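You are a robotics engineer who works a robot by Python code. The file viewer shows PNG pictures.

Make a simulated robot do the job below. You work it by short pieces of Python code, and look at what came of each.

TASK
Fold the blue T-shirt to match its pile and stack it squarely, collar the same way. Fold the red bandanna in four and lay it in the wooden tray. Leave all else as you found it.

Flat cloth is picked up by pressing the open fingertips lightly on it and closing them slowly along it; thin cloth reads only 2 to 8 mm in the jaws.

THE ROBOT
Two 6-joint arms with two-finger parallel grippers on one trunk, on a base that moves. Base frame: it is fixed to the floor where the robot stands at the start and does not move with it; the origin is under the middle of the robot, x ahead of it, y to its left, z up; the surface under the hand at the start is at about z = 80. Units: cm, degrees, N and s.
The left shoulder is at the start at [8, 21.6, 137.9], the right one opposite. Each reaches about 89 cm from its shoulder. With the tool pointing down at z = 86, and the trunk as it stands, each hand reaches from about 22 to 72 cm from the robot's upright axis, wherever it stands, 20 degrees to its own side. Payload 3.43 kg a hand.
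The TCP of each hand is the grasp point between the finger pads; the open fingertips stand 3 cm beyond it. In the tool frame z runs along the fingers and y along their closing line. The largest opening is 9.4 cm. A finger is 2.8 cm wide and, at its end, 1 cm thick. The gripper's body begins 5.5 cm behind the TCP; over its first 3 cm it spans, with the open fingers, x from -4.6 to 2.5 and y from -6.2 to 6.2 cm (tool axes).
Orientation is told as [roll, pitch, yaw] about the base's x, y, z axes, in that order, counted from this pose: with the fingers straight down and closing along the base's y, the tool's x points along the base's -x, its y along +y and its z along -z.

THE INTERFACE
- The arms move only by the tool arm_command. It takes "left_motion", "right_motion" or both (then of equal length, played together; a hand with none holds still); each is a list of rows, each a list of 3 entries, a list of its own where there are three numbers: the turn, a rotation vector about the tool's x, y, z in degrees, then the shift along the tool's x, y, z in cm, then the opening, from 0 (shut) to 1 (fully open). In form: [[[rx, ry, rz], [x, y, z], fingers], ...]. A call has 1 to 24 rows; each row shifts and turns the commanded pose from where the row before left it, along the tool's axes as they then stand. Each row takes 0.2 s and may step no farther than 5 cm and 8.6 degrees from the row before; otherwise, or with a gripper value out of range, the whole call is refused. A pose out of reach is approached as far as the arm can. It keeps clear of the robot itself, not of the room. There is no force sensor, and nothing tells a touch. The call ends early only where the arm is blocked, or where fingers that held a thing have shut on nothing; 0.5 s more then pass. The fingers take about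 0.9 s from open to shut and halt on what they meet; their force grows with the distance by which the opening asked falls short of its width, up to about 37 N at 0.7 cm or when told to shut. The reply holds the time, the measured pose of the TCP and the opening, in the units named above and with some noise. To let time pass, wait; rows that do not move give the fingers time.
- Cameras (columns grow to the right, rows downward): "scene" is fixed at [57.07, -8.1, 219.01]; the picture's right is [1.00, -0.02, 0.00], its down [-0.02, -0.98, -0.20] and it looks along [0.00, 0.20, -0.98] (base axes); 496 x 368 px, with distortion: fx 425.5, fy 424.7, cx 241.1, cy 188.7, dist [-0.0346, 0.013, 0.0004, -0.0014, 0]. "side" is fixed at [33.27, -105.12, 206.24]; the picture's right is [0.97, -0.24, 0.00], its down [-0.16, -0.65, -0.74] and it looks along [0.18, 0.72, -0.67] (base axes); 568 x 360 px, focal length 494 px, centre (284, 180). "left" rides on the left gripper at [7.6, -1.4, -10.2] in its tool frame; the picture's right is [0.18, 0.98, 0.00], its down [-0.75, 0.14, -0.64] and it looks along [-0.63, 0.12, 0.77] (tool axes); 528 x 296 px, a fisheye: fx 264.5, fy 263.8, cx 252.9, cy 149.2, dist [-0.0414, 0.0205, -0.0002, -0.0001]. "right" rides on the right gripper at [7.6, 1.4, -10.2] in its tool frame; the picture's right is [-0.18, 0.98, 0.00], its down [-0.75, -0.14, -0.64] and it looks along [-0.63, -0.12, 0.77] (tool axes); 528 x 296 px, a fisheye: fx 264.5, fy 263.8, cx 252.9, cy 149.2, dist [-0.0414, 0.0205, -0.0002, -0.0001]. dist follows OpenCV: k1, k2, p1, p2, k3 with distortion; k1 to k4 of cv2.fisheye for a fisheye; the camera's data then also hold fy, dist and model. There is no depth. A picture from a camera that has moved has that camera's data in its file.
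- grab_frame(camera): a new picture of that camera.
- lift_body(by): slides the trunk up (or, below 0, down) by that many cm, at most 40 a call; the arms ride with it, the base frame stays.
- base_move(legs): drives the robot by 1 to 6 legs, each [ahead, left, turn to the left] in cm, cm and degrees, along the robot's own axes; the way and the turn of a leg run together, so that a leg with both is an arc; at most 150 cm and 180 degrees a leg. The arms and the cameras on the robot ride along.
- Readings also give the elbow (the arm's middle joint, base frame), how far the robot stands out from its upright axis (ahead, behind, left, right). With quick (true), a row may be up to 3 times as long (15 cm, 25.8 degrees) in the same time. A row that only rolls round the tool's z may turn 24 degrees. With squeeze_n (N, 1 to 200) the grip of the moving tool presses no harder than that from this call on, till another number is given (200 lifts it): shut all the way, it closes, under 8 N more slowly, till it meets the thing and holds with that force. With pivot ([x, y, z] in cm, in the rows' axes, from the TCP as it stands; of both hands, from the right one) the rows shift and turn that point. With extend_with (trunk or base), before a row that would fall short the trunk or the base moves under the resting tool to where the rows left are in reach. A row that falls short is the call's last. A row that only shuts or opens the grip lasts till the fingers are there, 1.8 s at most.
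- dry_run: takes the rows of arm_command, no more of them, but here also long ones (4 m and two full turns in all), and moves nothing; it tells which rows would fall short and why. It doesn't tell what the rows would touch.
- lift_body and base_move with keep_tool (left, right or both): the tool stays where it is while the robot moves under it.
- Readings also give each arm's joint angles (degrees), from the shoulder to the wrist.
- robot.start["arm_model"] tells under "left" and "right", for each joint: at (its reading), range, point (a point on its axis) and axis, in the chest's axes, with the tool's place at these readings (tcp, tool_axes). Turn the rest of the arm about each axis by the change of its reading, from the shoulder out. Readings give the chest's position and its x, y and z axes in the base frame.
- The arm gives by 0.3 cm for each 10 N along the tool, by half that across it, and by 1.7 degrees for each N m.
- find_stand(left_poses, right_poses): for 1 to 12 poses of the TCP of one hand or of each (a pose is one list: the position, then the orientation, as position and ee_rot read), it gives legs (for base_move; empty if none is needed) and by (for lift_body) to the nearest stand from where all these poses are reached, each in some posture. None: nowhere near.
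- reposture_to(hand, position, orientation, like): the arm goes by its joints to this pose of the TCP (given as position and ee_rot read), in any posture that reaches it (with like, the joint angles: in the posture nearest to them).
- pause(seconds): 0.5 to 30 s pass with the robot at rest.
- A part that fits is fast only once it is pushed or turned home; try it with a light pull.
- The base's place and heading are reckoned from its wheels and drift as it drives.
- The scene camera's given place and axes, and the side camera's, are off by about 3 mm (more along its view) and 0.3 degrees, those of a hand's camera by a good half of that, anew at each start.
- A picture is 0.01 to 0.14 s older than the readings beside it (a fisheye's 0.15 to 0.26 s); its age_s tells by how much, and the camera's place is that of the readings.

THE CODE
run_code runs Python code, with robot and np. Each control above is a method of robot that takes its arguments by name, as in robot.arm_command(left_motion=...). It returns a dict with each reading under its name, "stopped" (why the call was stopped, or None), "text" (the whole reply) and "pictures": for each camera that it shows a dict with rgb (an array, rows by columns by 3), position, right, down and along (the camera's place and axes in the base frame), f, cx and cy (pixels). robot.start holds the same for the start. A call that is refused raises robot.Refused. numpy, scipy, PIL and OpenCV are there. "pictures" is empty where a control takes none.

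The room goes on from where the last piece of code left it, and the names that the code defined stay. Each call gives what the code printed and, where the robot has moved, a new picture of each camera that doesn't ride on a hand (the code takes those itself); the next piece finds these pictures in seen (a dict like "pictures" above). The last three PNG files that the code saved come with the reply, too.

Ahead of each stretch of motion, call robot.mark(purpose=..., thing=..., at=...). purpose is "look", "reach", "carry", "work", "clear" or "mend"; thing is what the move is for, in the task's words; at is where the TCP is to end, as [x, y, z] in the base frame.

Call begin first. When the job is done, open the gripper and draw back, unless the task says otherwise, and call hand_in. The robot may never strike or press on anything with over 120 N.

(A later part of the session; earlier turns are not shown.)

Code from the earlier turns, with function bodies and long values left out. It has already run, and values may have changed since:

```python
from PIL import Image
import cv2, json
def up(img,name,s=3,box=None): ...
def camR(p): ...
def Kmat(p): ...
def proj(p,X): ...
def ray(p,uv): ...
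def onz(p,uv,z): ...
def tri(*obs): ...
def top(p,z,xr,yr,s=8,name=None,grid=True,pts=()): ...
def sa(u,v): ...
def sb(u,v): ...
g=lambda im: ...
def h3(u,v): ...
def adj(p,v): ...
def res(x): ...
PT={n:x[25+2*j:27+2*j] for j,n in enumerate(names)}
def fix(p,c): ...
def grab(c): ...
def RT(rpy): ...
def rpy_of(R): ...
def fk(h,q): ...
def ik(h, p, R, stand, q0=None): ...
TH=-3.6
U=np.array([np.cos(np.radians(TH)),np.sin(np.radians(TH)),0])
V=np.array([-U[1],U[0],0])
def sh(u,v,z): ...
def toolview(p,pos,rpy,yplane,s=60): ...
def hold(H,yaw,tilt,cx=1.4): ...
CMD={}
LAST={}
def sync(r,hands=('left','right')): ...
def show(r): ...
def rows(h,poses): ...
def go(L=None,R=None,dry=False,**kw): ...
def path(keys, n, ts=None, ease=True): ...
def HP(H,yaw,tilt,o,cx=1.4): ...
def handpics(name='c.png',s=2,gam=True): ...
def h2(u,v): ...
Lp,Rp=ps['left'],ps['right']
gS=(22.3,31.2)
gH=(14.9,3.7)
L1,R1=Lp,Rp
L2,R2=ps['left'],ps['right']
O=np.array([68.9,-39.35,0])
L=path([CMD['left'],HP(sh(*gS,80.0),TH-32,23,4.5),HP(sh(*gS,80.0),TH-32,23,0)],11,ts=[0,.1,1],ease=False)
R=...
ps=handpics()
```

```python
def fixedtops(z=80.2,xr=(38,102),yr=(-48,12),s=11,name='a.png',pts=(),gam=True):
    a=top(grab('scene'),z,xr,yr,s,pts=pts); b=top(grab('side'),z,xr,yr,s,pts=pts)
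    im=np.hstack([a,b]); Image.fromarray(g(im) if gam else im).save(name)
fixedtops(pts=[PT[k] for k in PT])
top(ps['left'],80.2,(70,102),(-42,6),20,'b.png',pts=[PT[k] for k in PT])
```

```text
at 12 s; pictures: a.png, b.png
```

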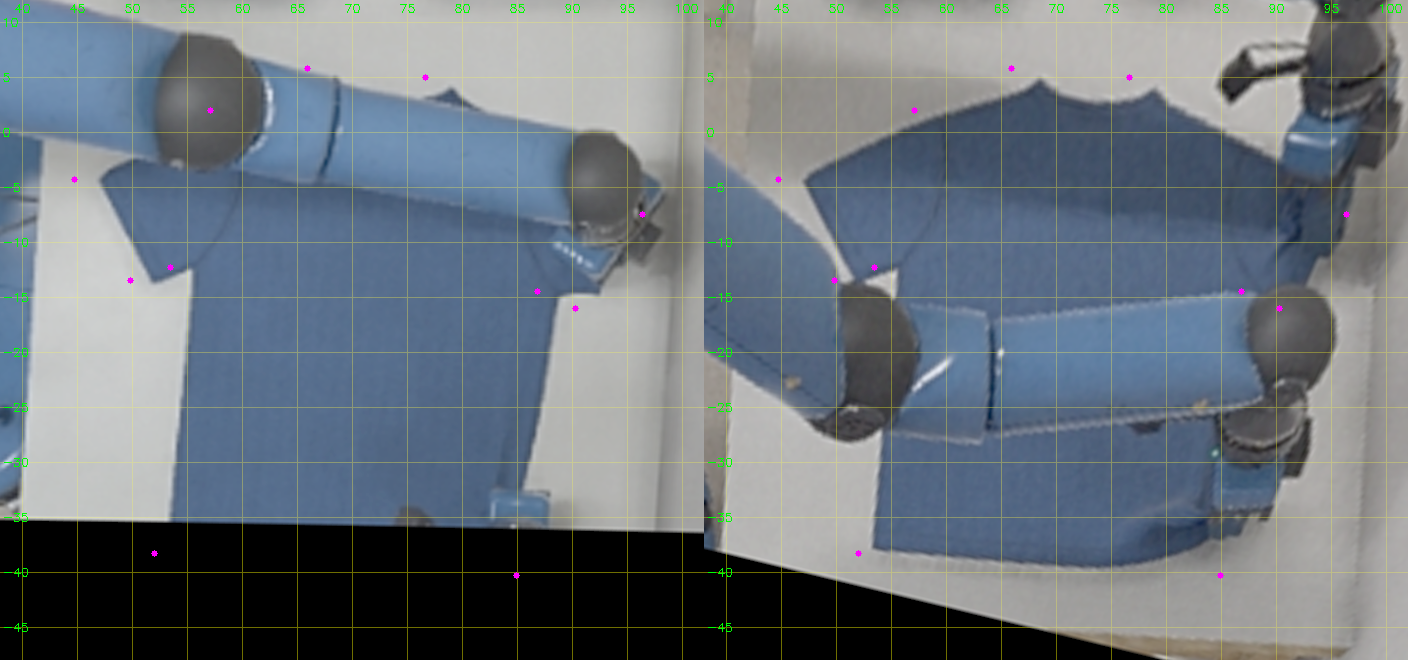

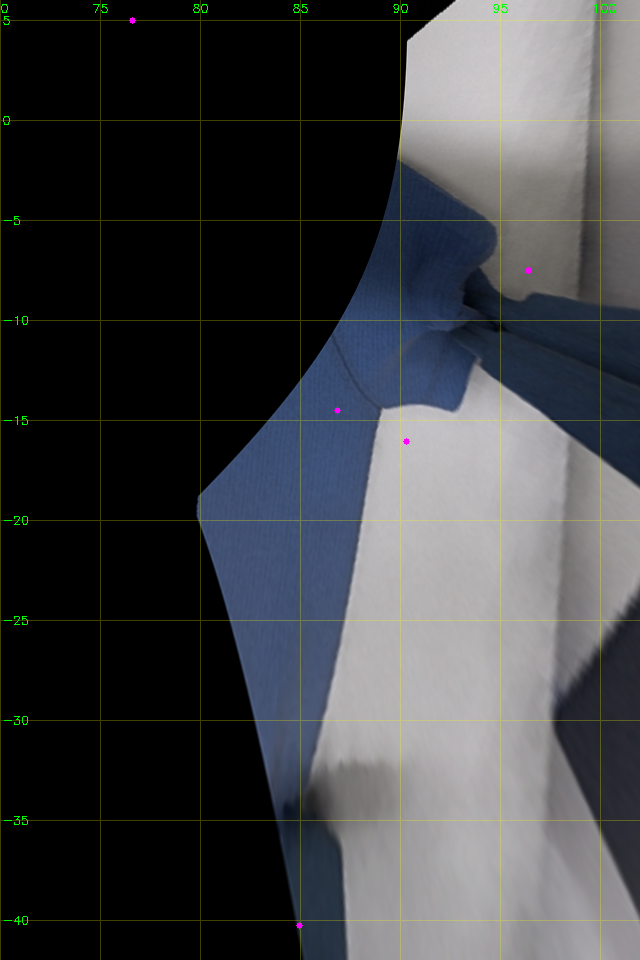

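```python
MAT=dict(coL=(-5.35,44.75),coR=(5.35,44.75),hemL=(-16.5,0),hemR=(16.5,0),apL=(-16.7,25.9),apR=(16.7,25.9),slLt=(-25.85,33.4),slLb=(-20.25,24.6))
def setframe(d):
    global O,U,V,TH
    A=np.array([MAT[k] for k in d]); B=np.array([d[k] for k in d]); a=A-A.mean(0); b=B-B.mean(0)
    t=np.arctan2((a[:,0]*b[:,1]-a[:,1]*b[:,0]).sum(),(a*b).sum()); TH=np.degrees(t)
    U=np.array([np.cos(t),np.sin(t),0]); V=np.array([-U[1],U[0],0]); O=np.r_[B.mean(0),0]-A.mean(0)[0]*U-A.mean(0)[1]*V
    print(O.round(2),round(TH,2),{k:(sh(*MAT[k],0)[:2]-d[k]).round(1).tolist() for k in d})
setframe(dict(coL=(68.4,4.8),coR=(79.0,3.8),hemL=(53.4,-37.8),apL=(55.5,-12.2),slLt=(47.2,-4.4),slLb=(51.9,-13.6)))
O=O+[.3,0,0]
def uv(P): d=np.r_[P[:2],0]-O; return np.array([d@U,d@V])
def Hof(h,cx=1.4): p,R,_=CMD[h]; return p+R@np.array([cx,0,3])
s0=uv(Hof('left')); h0=uv(Hof('right')); print(s0,h0)
def arc(a,b,hgt,z0,z1,y0,y1,t0,t1,n,o=0,cx=1.4):
    out=[]
    for i in range(1,n+1):
        s=i/n; s=.6*s+.4*(.5-.5*np.cos(np.pi*s)); th=np.pi*s
        w=.75*(.5-.5*np.cos(th))+.25*s
        P=a+(b-a)*w; P[2]=z0+(z1-z0)*s+(hgt-(z1-z0)/2)*np.sin(th)
        out.append(HP(P,y0+(y1-y0)*s,t0+(t1-t0)*s,o,cx))
    return out
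L=arc(Hof('left'),sh(-1.5,31.0,0),9.3,80.0,83.0,-35.6,TH+25,23,38,20)
R=arc(Hof('right'),sh(4.6,5.2,0),4.2,80.0,82.4,-3.6,TH,13,38,20)
go(L,R,dry=True)
robot.mark(purpose='work',thing='blue T-shirt: fold the far side in',at=L[-1][0].round(1).tolist())
r=go(L,R)
ps=handpics(); fixedtops()
```

```text
[ 69.63 -39.93   0.  ] -5.47 {'coL': [0.2, 0.3], 'coR': [0.2, 0.3], 'hemL': [-0.2, -0.6], 'apL': [-0.0, -0.4], 'slLt': [-0.1, 0.2], 'slLb': [-0.1, 0.1]}
[20.18448719 32.38975161] [13.64799283  5.86195032]
{'left_motion': (20, np.float64(3.5), np.float64(2.0)), 'right_motion': (20, np.float64(1.5), np.float64(0.9))} every row is in reach
t 16.4 stopped None base [17.13, -15.63, -3.3] chest z 130.43
  left [70.62, -9.13, 86.18] [-0.2, -37.9, 19.6] open 0.42 err [-0.08  0.05 -0.05] q [-27.0, 4.5, 0.0, 106.1, -28.0, -84.5, 45.8]
  right [74.3, -35.1, 85.51] [-0.4, -37.7, -5.7] open 0.42 err [ 0.03  0.02 -0.12] q [-8.7, 5.2, 0.0, 104.3, -7.6, -72.5, 11.4]
at 17 s; pictures: scene, side, c.png, a.png
```

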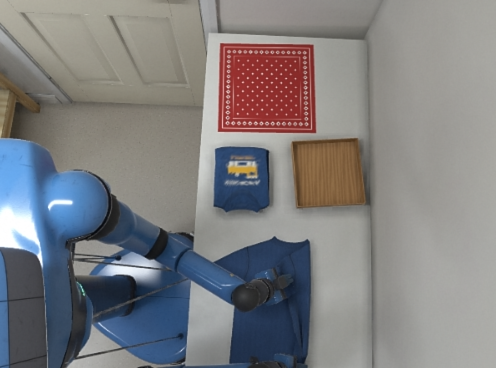

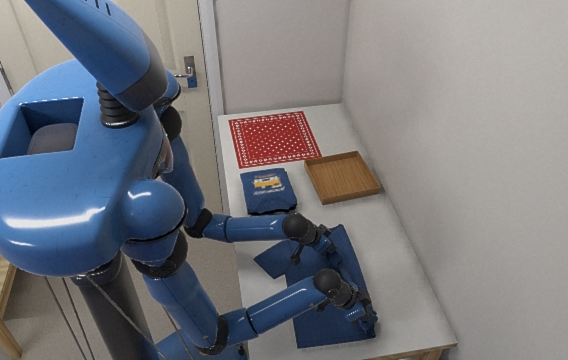

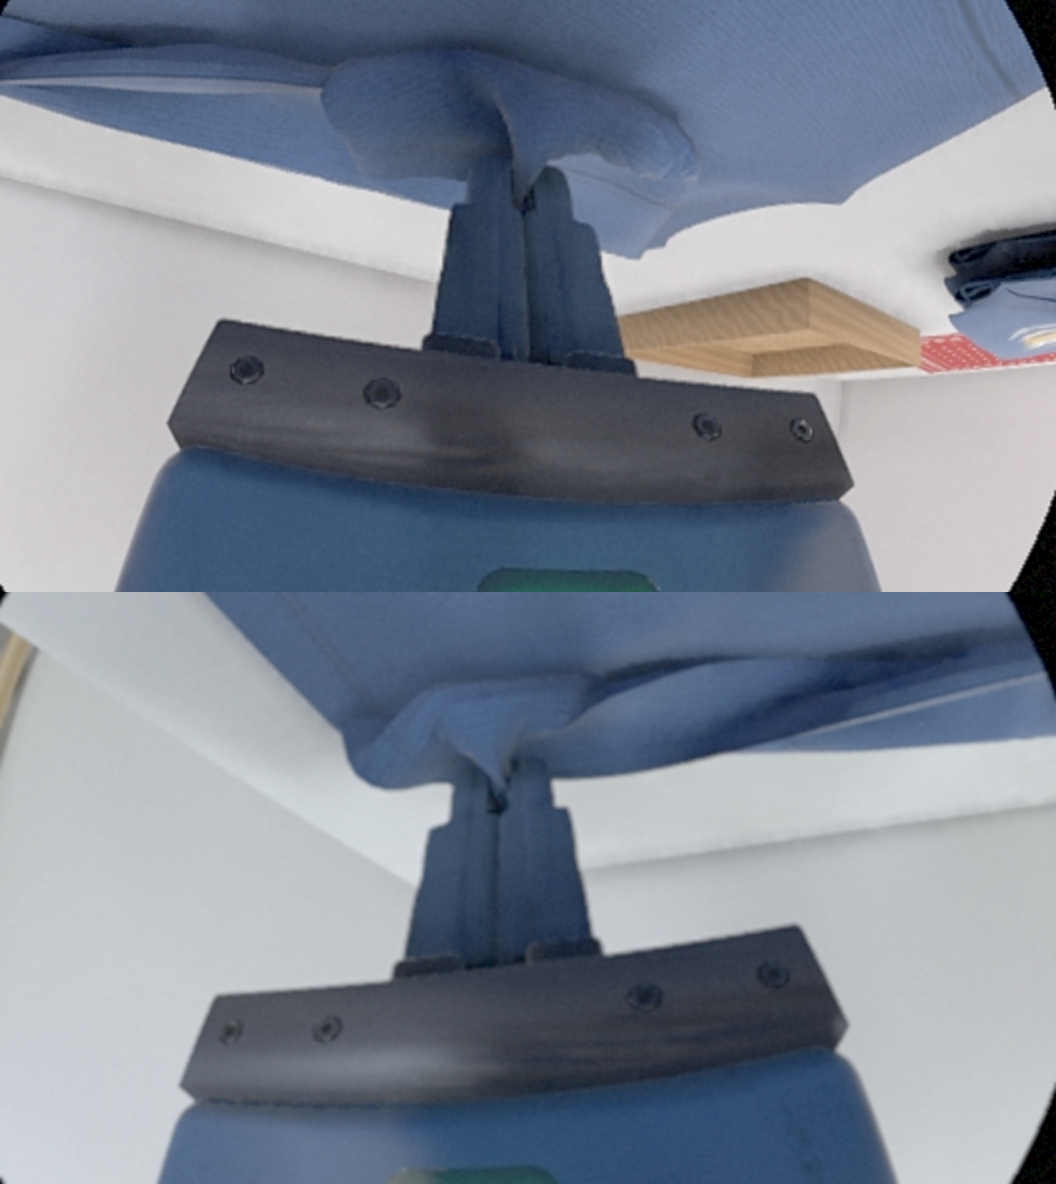

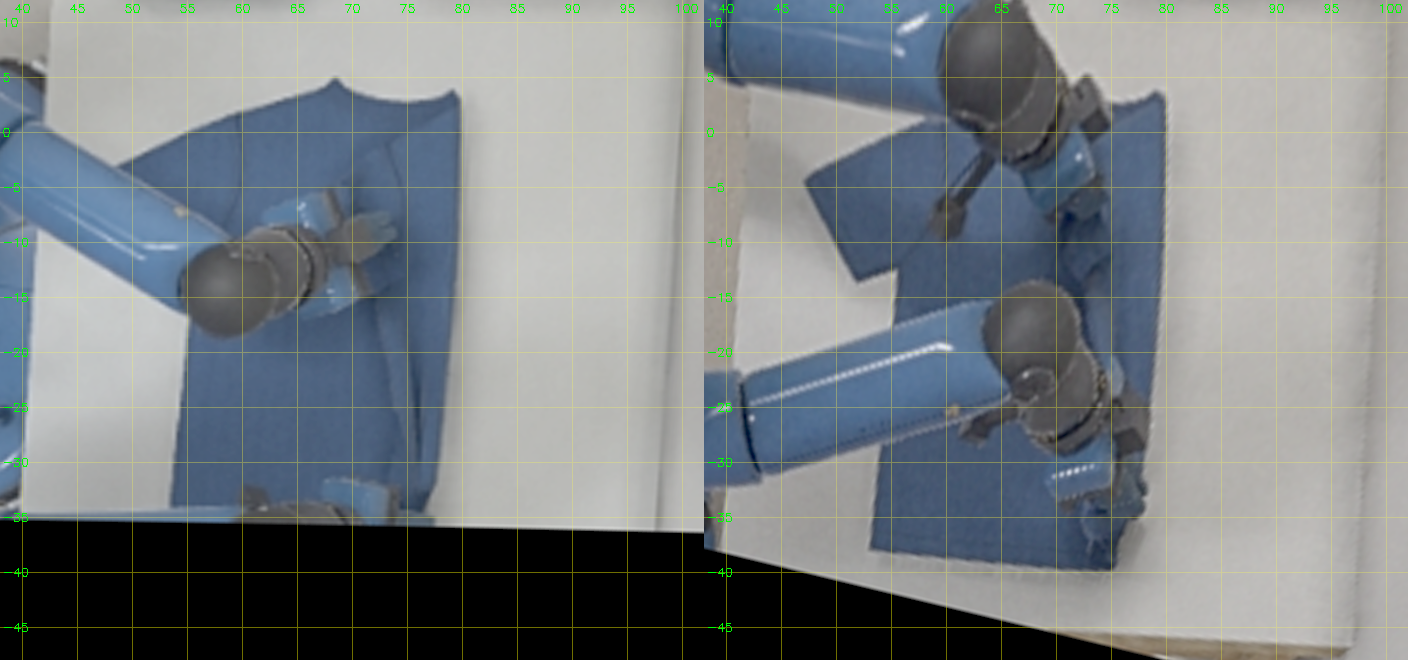

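```python
Sn,Dn=grab('scene'),grab('side')
def avg(c,n=6):
    fr=[grab(c) for _ in range(n)]; p=dict(fr[0]); p['rgb']=np.mean([f['rgb'] for f in fr],0).astype(np.uint8); return p
def enh(im,lo=20,hi=150): return np.clip((im.astype(float)-lo)/(hi-lo)*255,0,255).astype(np.uint8)
Sn,Dn=avg('scene'),avg('side')
a=cv2.resize(enh(Sn['rgb'][228:368,220:330]),None,fx=7,fy=7,interpolation=cv2.INTER_CUBIC)
b=cv2.resize(enh(Dn['rgb'][216:356,285:395]),None,fx=7,fy=7,interpolation=cv2.INTER_CUBIC)
Image.fromarray(np.hstack([a,b])).save('a.png')
up(enh(avg('left')['rgb'],10,170),'b.png',3,(0,0,528,200)); up(enh(avg('right')['rgb'],10,170),'c.png',3,(0,0,528,200))
```

```text
at 17 s; pictures: a.png, b.png, c.png
```

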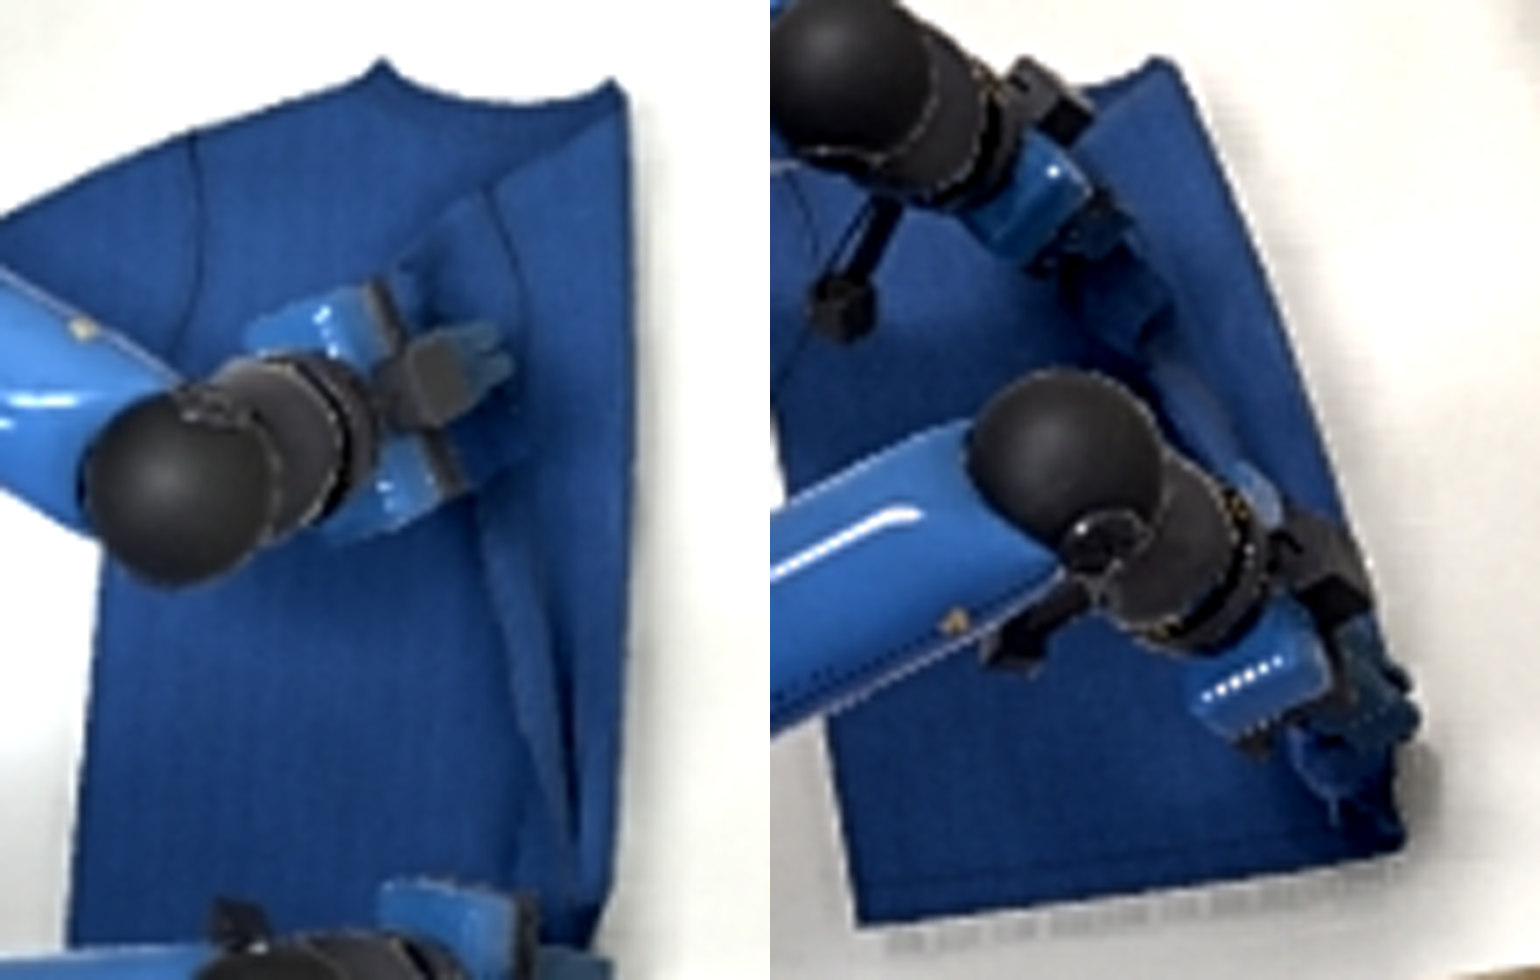

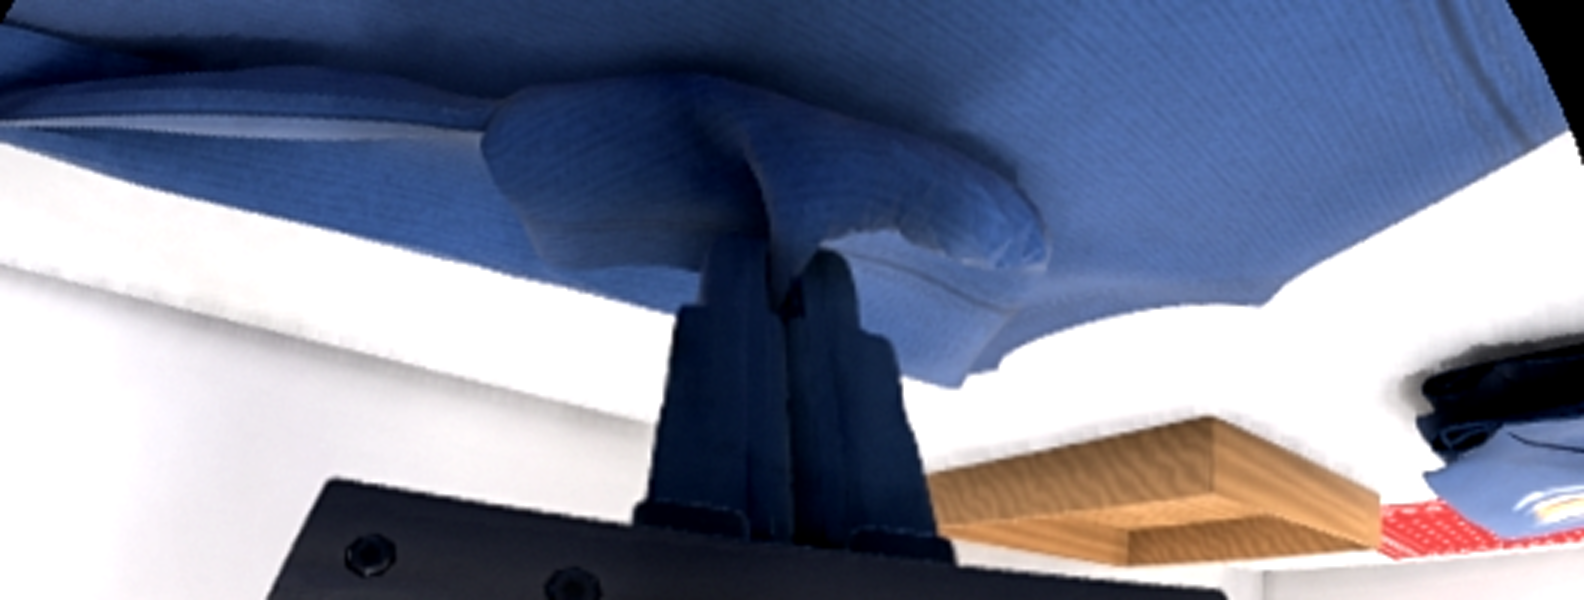

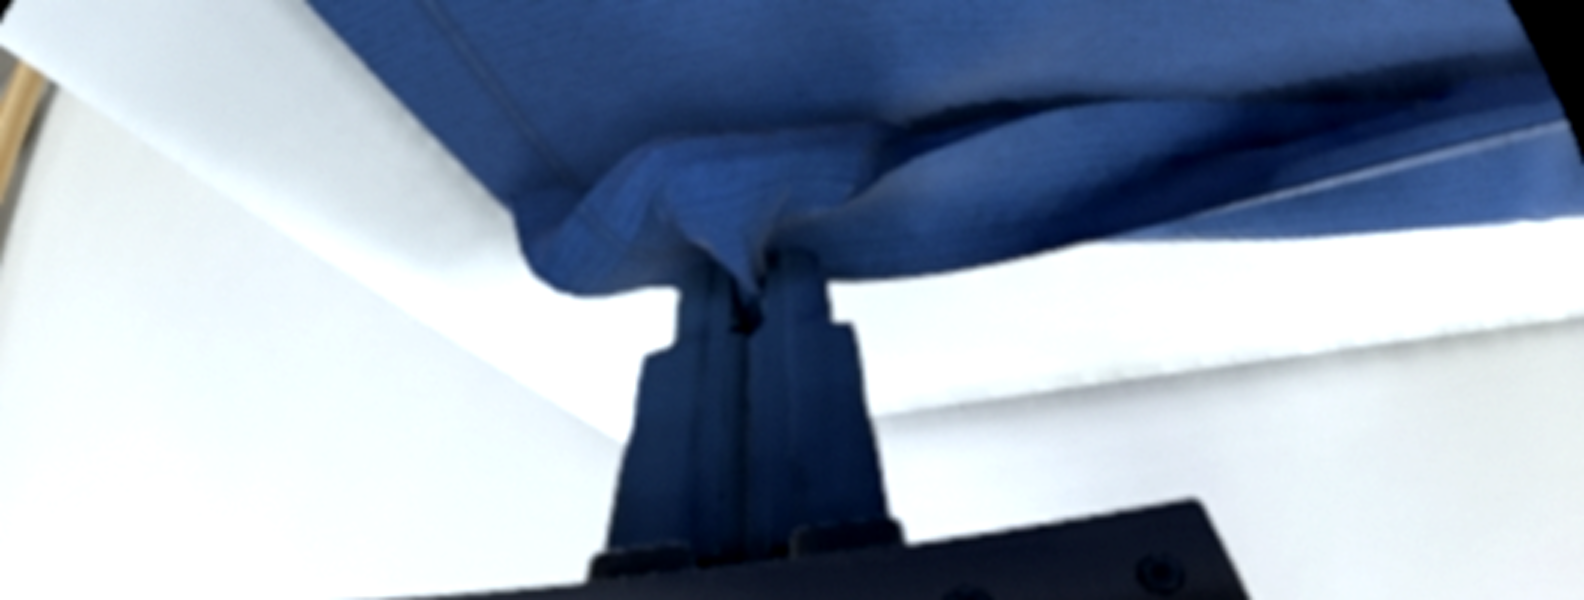

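```python
L=path([CMD['left'],HP(sh(1.0,31.4,85.2),TH+22,48,0),HP(sh(2.3,31.6,84.3),TH+20,58,0)],8)
R=path([CMD['right'],HP(sh(6.2,5.5,83.4),TH,49,0),HP(sh(7.0,5.7,83.2),TH,60,0)],8)
go(L,R,dry=True)
STAND=(17.14,-15.64,-3.1,130.43)
for h,k in(('left',L[-1]),('right',R[-1])):
    q,e,pts=ik(h,k[0],k[1],STAND,LAST[h+'_joint angles']); print(q.round(),e,pts[3].round(),pts[5].round(),(k[0]+k[1]@[7.6,0,-10.2]).round(1))
robot.mark(purpose='mend',thing='blue T-shirt: roll the far crease outward',at=L[-1][0].round(1).tolist())
r=go(L,R)
def look(z=80.5,pts=None,xr=(42,90),yr=(-46,10),s=15,hands=True):
    global Sn,Dn,ps
    Sn,Dn=avg('scene',4),avg('side',4)
    if pts is None: pts=[sh(a,b,0) for a in(-9,9) for b in(0,10,20,30,42)]
    for p in(Sn,Dn): p['rgb']=(255*np.clip((p['rgb']-10.)/190,0,1)**.8).astype(np.uint8)
    Image.fromarray(np.hstack([top(p,z,xr,yr,s,pts=pts) for p in(Sn,Dn)])).save('a.png')
    if hands: ps=handpics()
look()
```

```text
{'left_motion': (8, np.float64(3.3), np.float64(0.9)), 'right_motion': (8, np.float64(3.5), np.float64(0.4))} every row is in reach
[-29.   1.   0. 103. -43. -63.  52.] 7.478892660861336e-13 [30.  3. 94.] [ 57. -13.  98.] [ 61.2 -12.3  86. ]
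[-11.  -2.   0. 102. -17. -42.  19.] 1.2239945296438403e-12 [ 26. -37.  94.] [ 58. -33.  96.] [ 63.  -33.5  84.4]
t 18.5 stopped None base [17.13, -15.63, -3.4] chest z 130.43
  left [73.5, -9.11, 87.07] [0.1, -57.9, 14.2] open 0.42 err [ 0.01  0.03 -0.01] q [-28.8, 0.7, 0.0, 102.7, -43.1, -63.4, 51.6]
  right [75.55, -34.67, 85.84] [-0.6, -59.9, -4.9] open 0.42 err [-0.01  0.07 -0.07] q [-10.7, -2.0, 0.0, 102.4, -17.1, -42.4, 19.2]
at 19 s; pictures: scene, side, a.png, c.png
```

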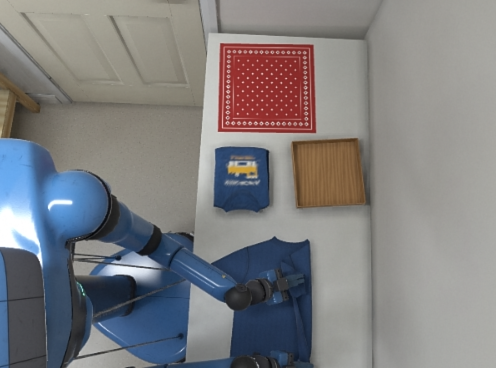

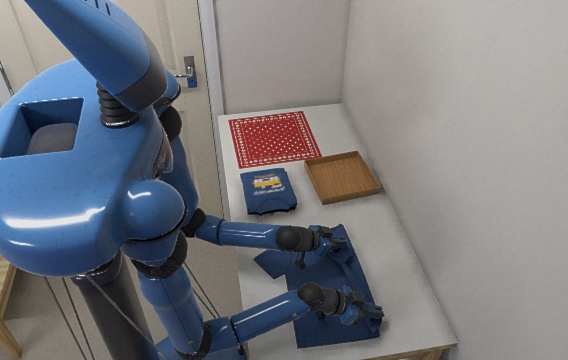

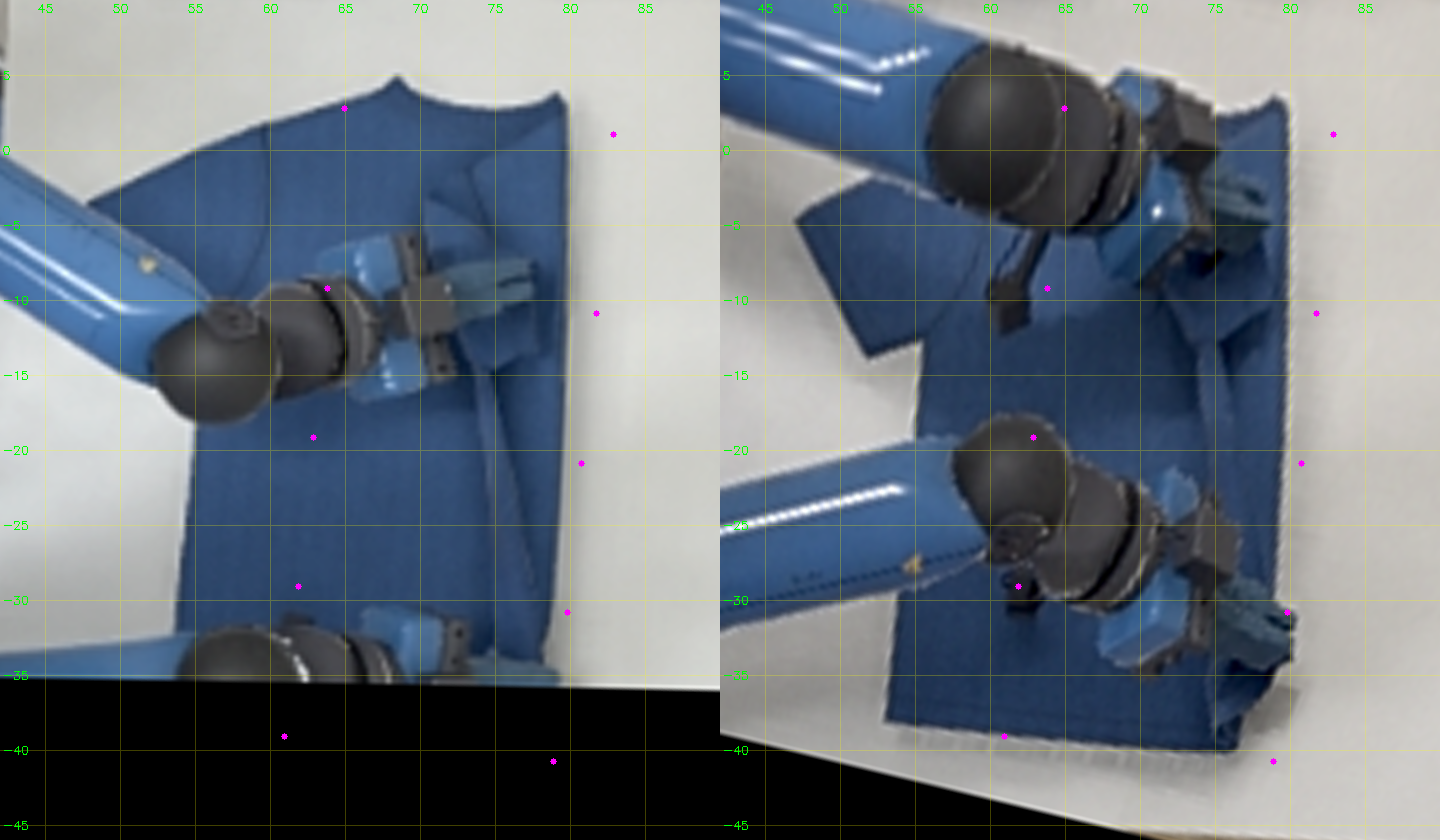

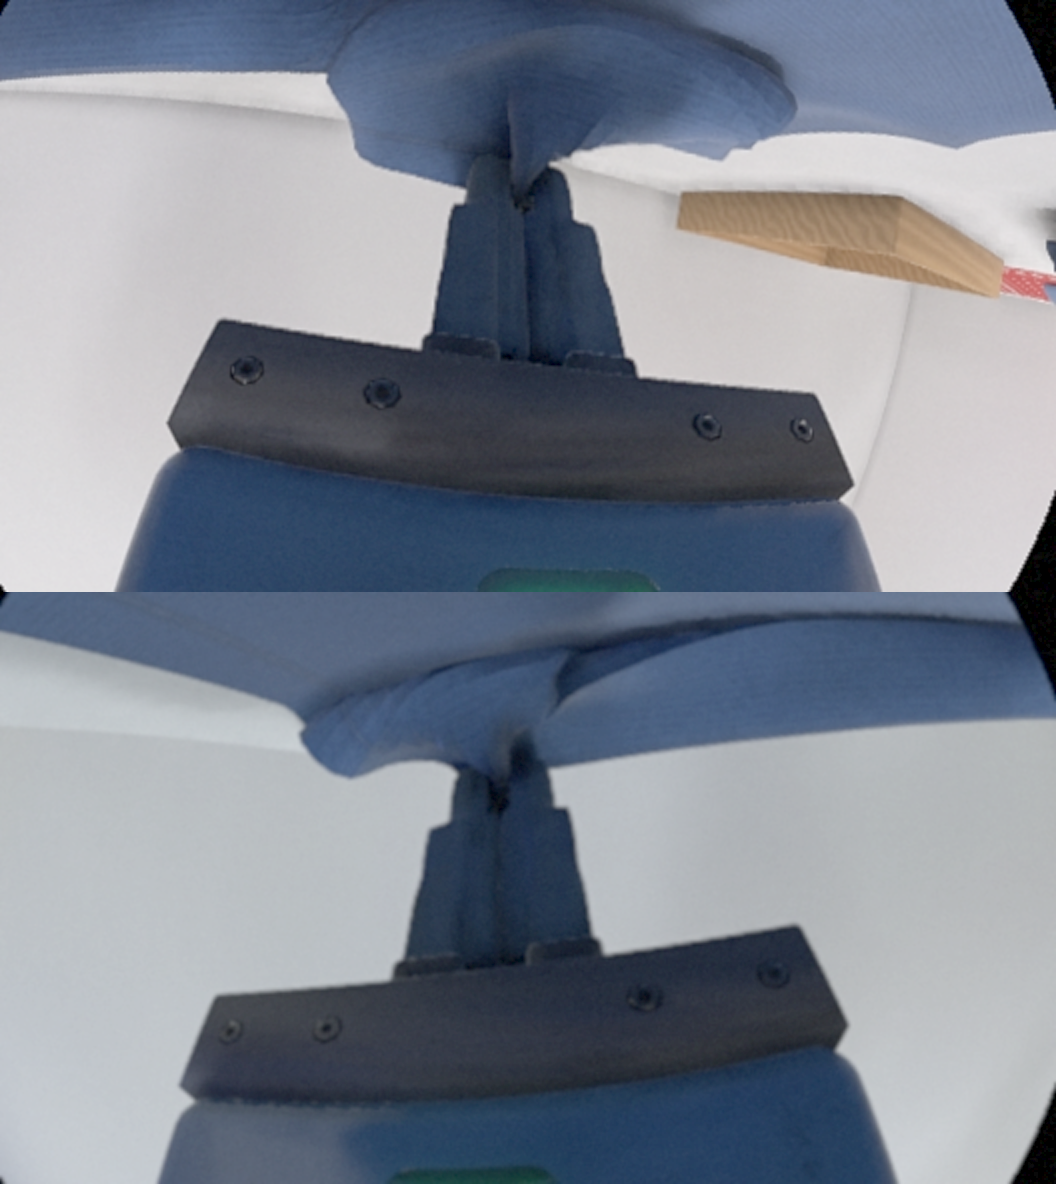

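```python
r=robot.grab_frame(camera='scene')
print(CMD['left'][0].round(2),CMD['right'][0].round(2),LAST['t'])
L=path([CMD['left'],HP(sh(7,32.0,88.3),TH+8,50,0),HP(sh(13.5,32.4,87.6),TH-10,42,0)],9)
R=path([CMD['right'],HP(sh(8.5,5.8,84.0),TH,54,0),HP(sh(11,5.9,83.4),TH,48,0)],9)
go(L,R,dry=True)
robot.mark(purpose='mend',thing='blue T-shirt: peel the far crease outward',at=L[-1][0].round(1).tolist())
r=go(L,R)
look()
```

```text
[73.49 -9.14 87.08] [ 75.56 -34.74  85.91] 18.5
{'left_motion': (9, np.float64(4.9), np.float64(1.9)), 'right_motion': (9, np.float64(1.7), np.float64(0.7))} every row is in reach
t 20.8 stopped None base [17.13, -15.63, -3.4] chest z 130.43
  left [85.55, -8.64, 90.76] [-0.4, -42.2, -15.2] open 0.42 err [ 0.02  0.07 -0.01] q [-9.7, 20.8, 0.0, 90.6, 2.1, -69.2, -2.5]
  right [80.17, -34.96, 86.33] [-0.2, -47.8, -5.7] open 0.42 err [ 0.01  0.02 -0.12] q [-8.8, 9.7, 0.0, 95.6, -10.0, -58.5, 13.0]
at 21 s; pictures: scene, side, a.png, c.png
```

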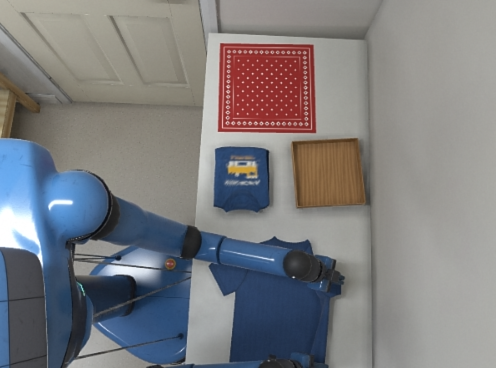

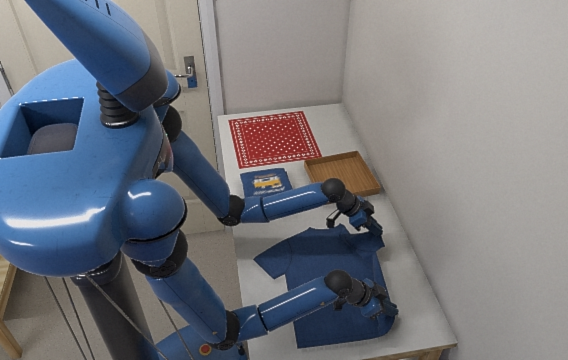

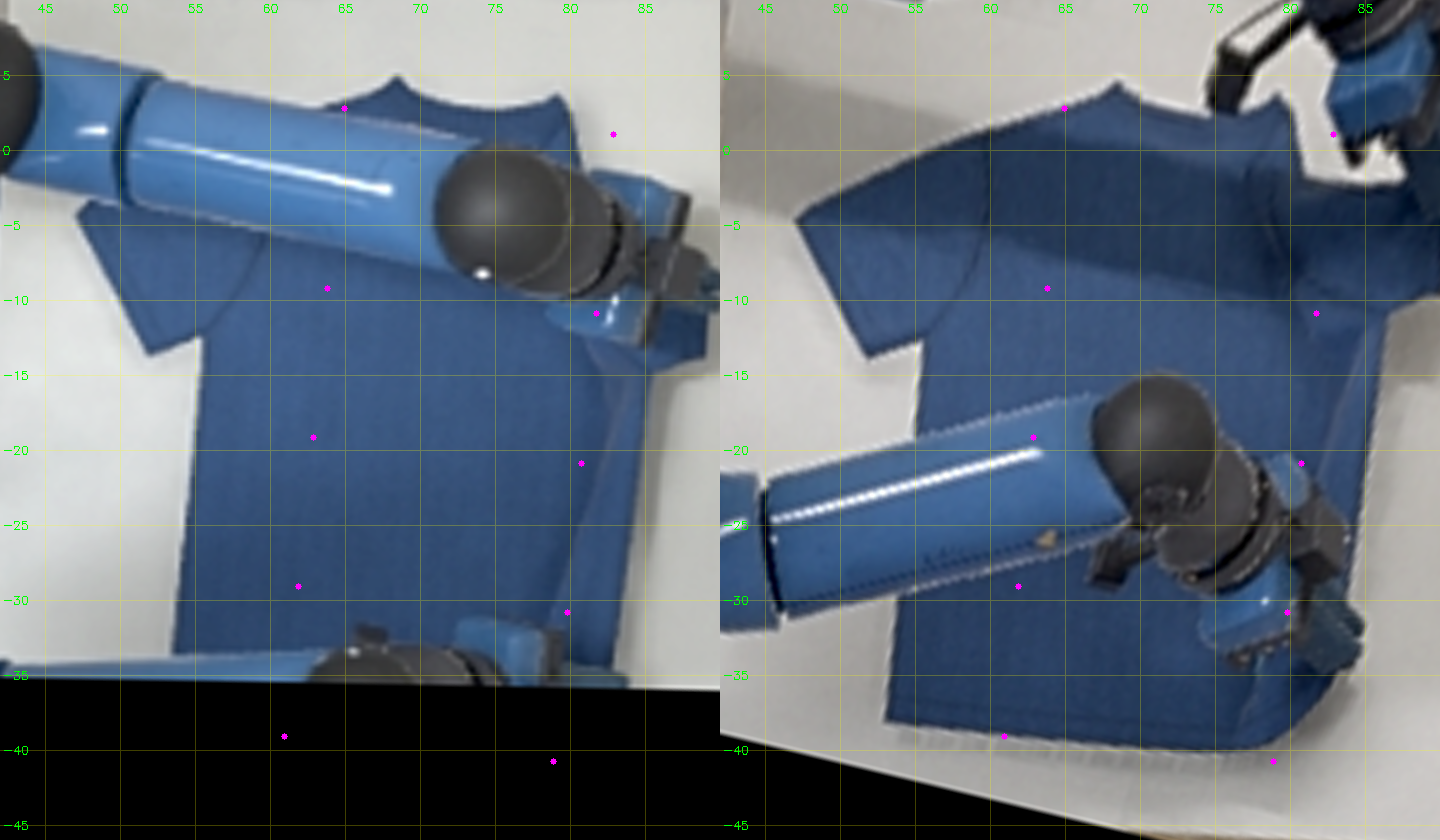

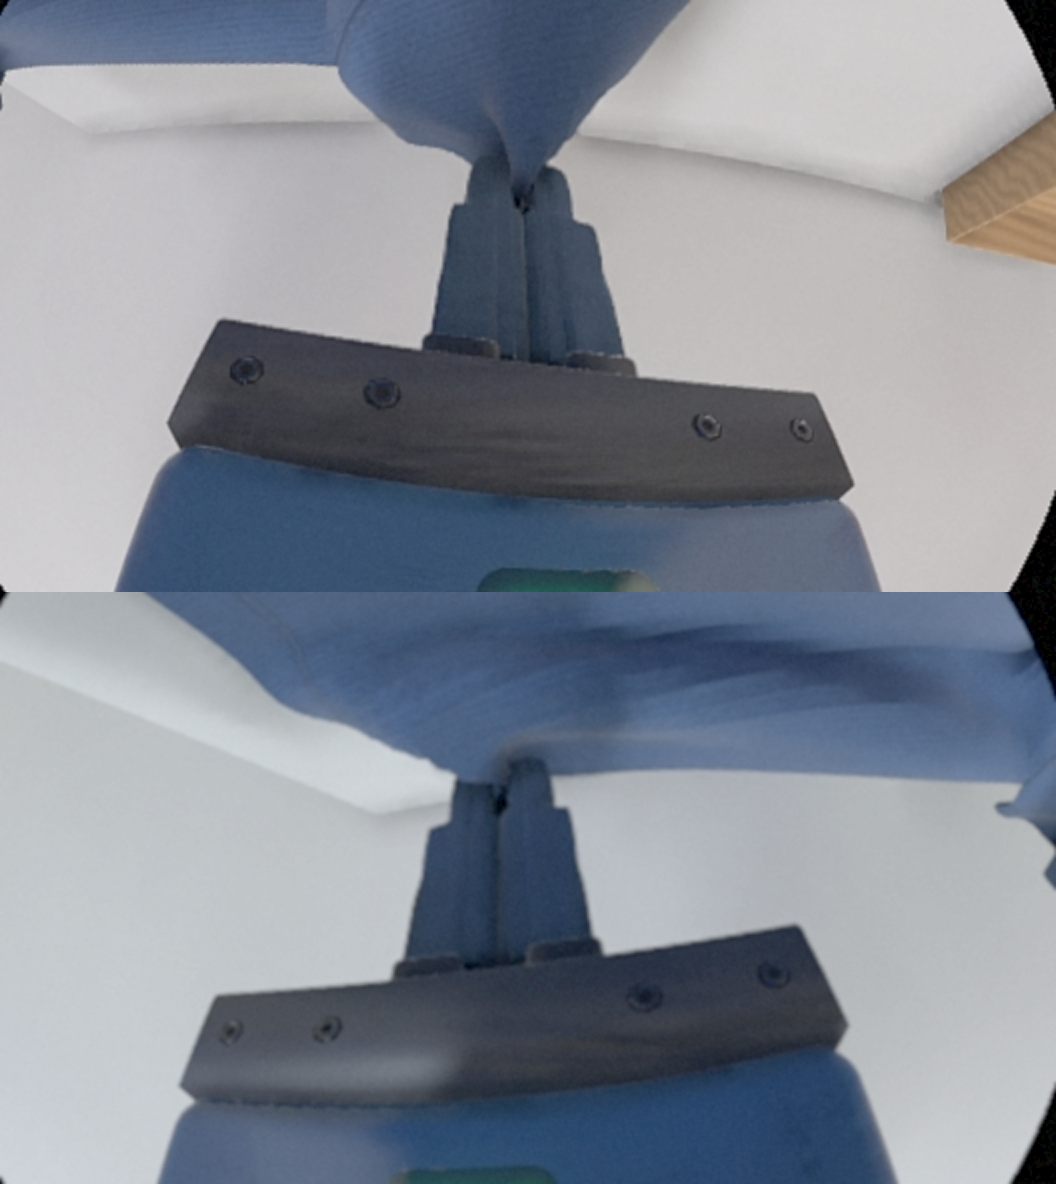

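```python
L=path([CMD['left'],HP(sh(18,32.6,85.0),TH-22,35,0),HP(sh(20.3,32.6,82.5),TH-28,30,0)],7)
R=path([CMD['right'],HP(sh(12.5,5.9,82.5),TH,42,0),HP(sh(13.5,5.9,81.6),TH,36,0)],7)
go(L,R,dry=True)
robot.mark(purpose='mend',thing='blue T-shirt: draw the shoulder pleat out',at=L[-1][0].round(1).tolist())
r=go(L,R)
look(xr=(50,98))
```

```text
{'left_motion': (7, np.float64(4.0), np.float64(1.6)), 'right_motion': (7, np.float64(2.2), np.float64(0.7))} every row is in reach
t 22.7 stopped None base [17.13, -15.63, -3.3] chest z 130.43
  left [93.06, -9.26, 85.76] [0.1, -30.0, -33.7] open 0.41 err [ 0.05 -0.01 -0.04] q [-5.9, 42.3, 0.0, 49.7, 13.3, -64.9, -27.5]
  right [83.34, -35.26, 84.76] [-0.3, -35.7, -5.4] open 0.42 err [ 0.03  0.02 -0.09] q [-7.2, 20.0, 0.0, 83.4, -6.3, -68.2, 10.2]
at 23 s; pictures: scene, side, a.png, c.png
```

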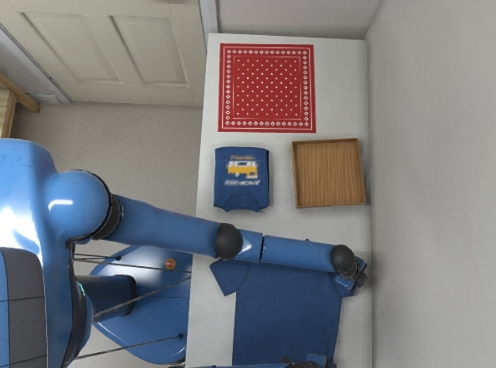

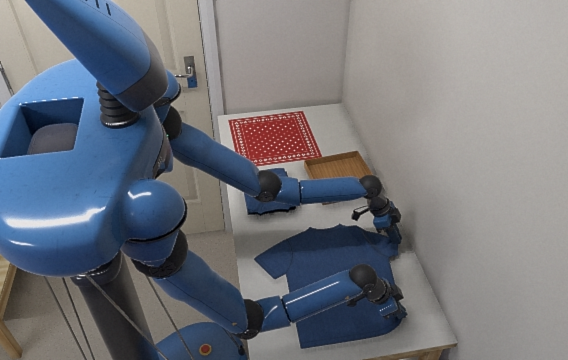

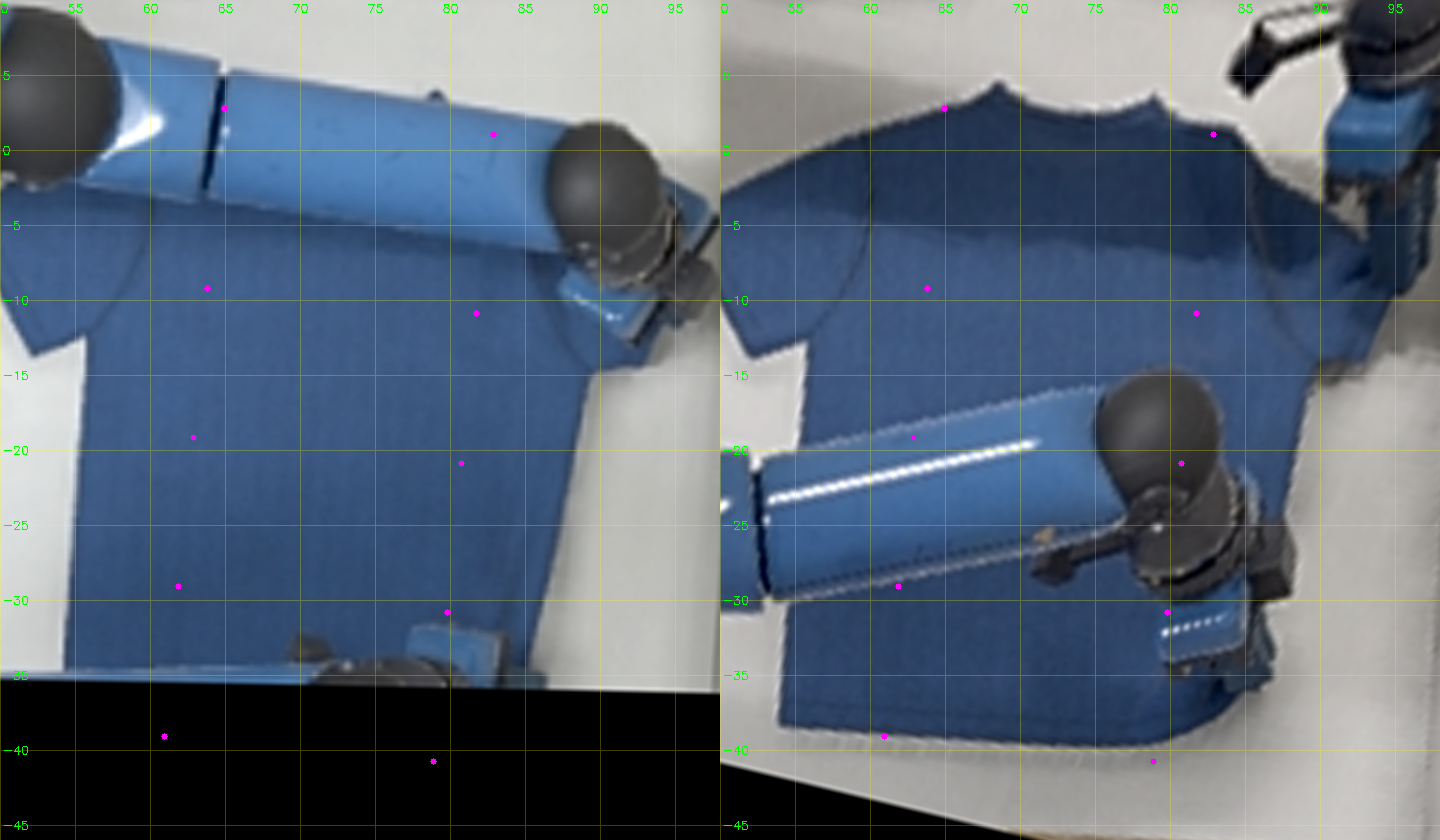

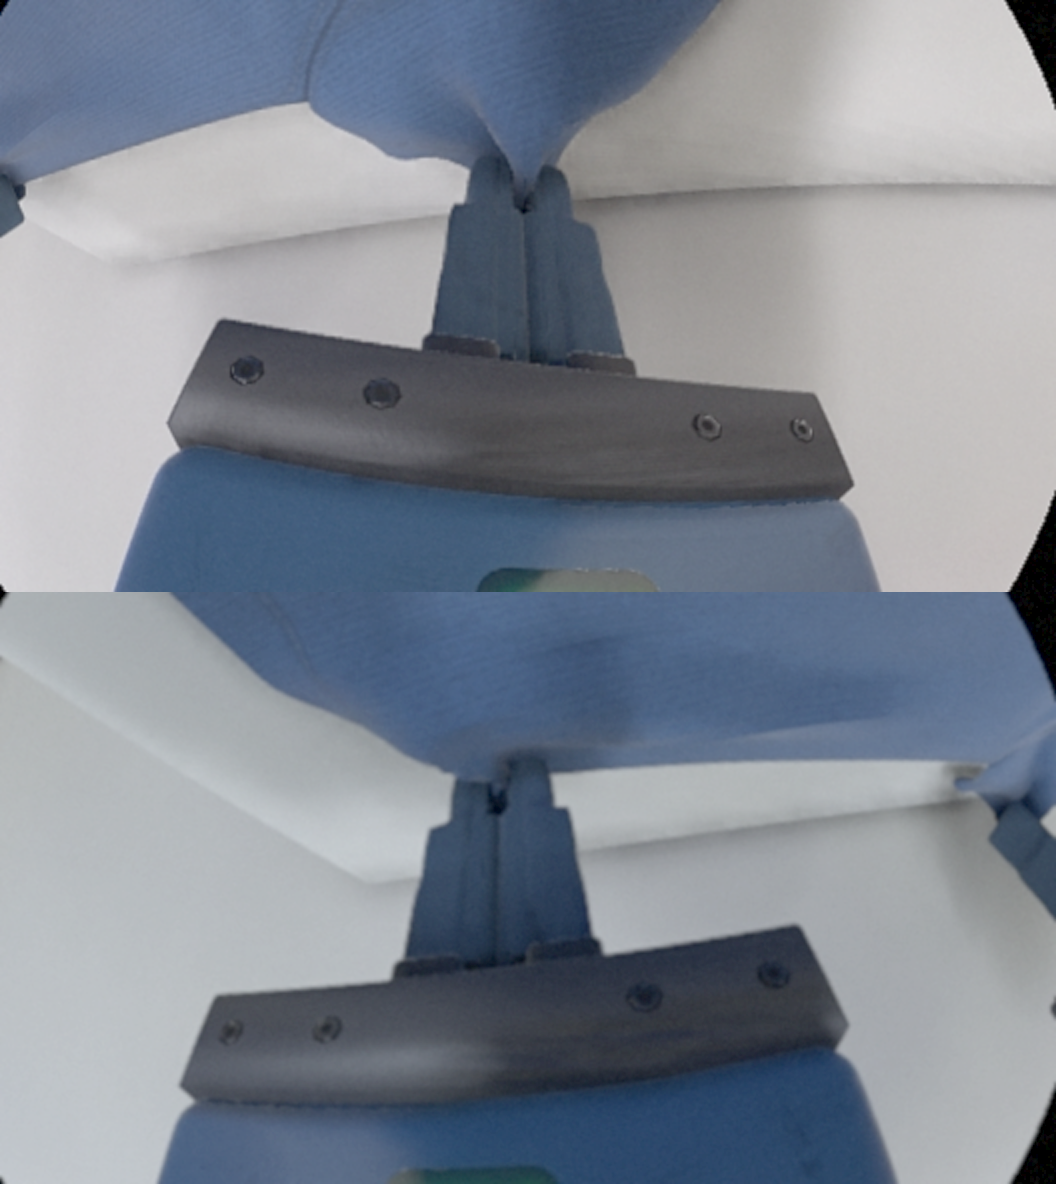

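```python
setframe(dict(coL=(68.5,4.6),coR=(79.1,3.7),hemL=(53.9,-38.3),apL=(55.8,-12.3),slLb=(52.2,-13.7))); O=O+[.2,0,0]
s0=uv(Hof('left')); h0=uv(Hof('right')); print(s0,h0)
L=path([CMD['left'],HP(sh(16,32.8,85.5),TH-16,37,0),HP(sh(9.5,32.8,86.2),TH+4,47,0),HP(sh(3.5,32.6,83.8),TH+20,56,0)],14,ts=[0,.3,.63,1])
R=path([CMD['right'],HP(sh(12.2,6.0,82.4),TH,43,0),HP(sh(9.8,6.0,83.0),TH,51,0),HP(sh(7.0,5.9,82.8),TH,58,0)],14,ts=[0,.3,.63,1])
go(L,R,dry=True)
robot.mark(purpose='work',thing='blue T-shirt: fold the far side in',at=L[-1][0].round(1).tolist())
r=go(L,R)
look()
```

```text
[ 70.07 -40.04   0.  ] -5.07 {'coL': [0.2, 0.4], 'coR': [0.3, 0.4], 'hemL': [-0.3, -0.3], 'apL': [-0.1, -0.5], 'slLb': [-0.1, -0.0]}
[20.18034408 32.53233113] [13.19277643  5.880804  ]
{'left_motion': (14, np.float64(6.2), np.float64(2.1)), 'right_motion': (14, np.float64(2.2), np.float64(0.9))} every row is in reach
t 26.1 stopped None base [17.13, -15.63, -3.4] chest z 130.43
  left [74.98, -8.25, 86.63] [0.1, -56.1, 14.8] open 0.41 err [-0.01  0.06 -0.01] q [-26.3, 2.6, 0.0, 100.6, -40.6, -63.2, 49.6]
  right [75.98, -34.63, 85.44] [-0.3, -57.8, -4.9] open 0.42 err [ 0.01 -0.01 -0.14] q [-10.4, -0.8, 0.0, 101.4, -15.2, -44.5, 17.5]
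at 26 s; pictures: scene, side, a.png, c.png
```

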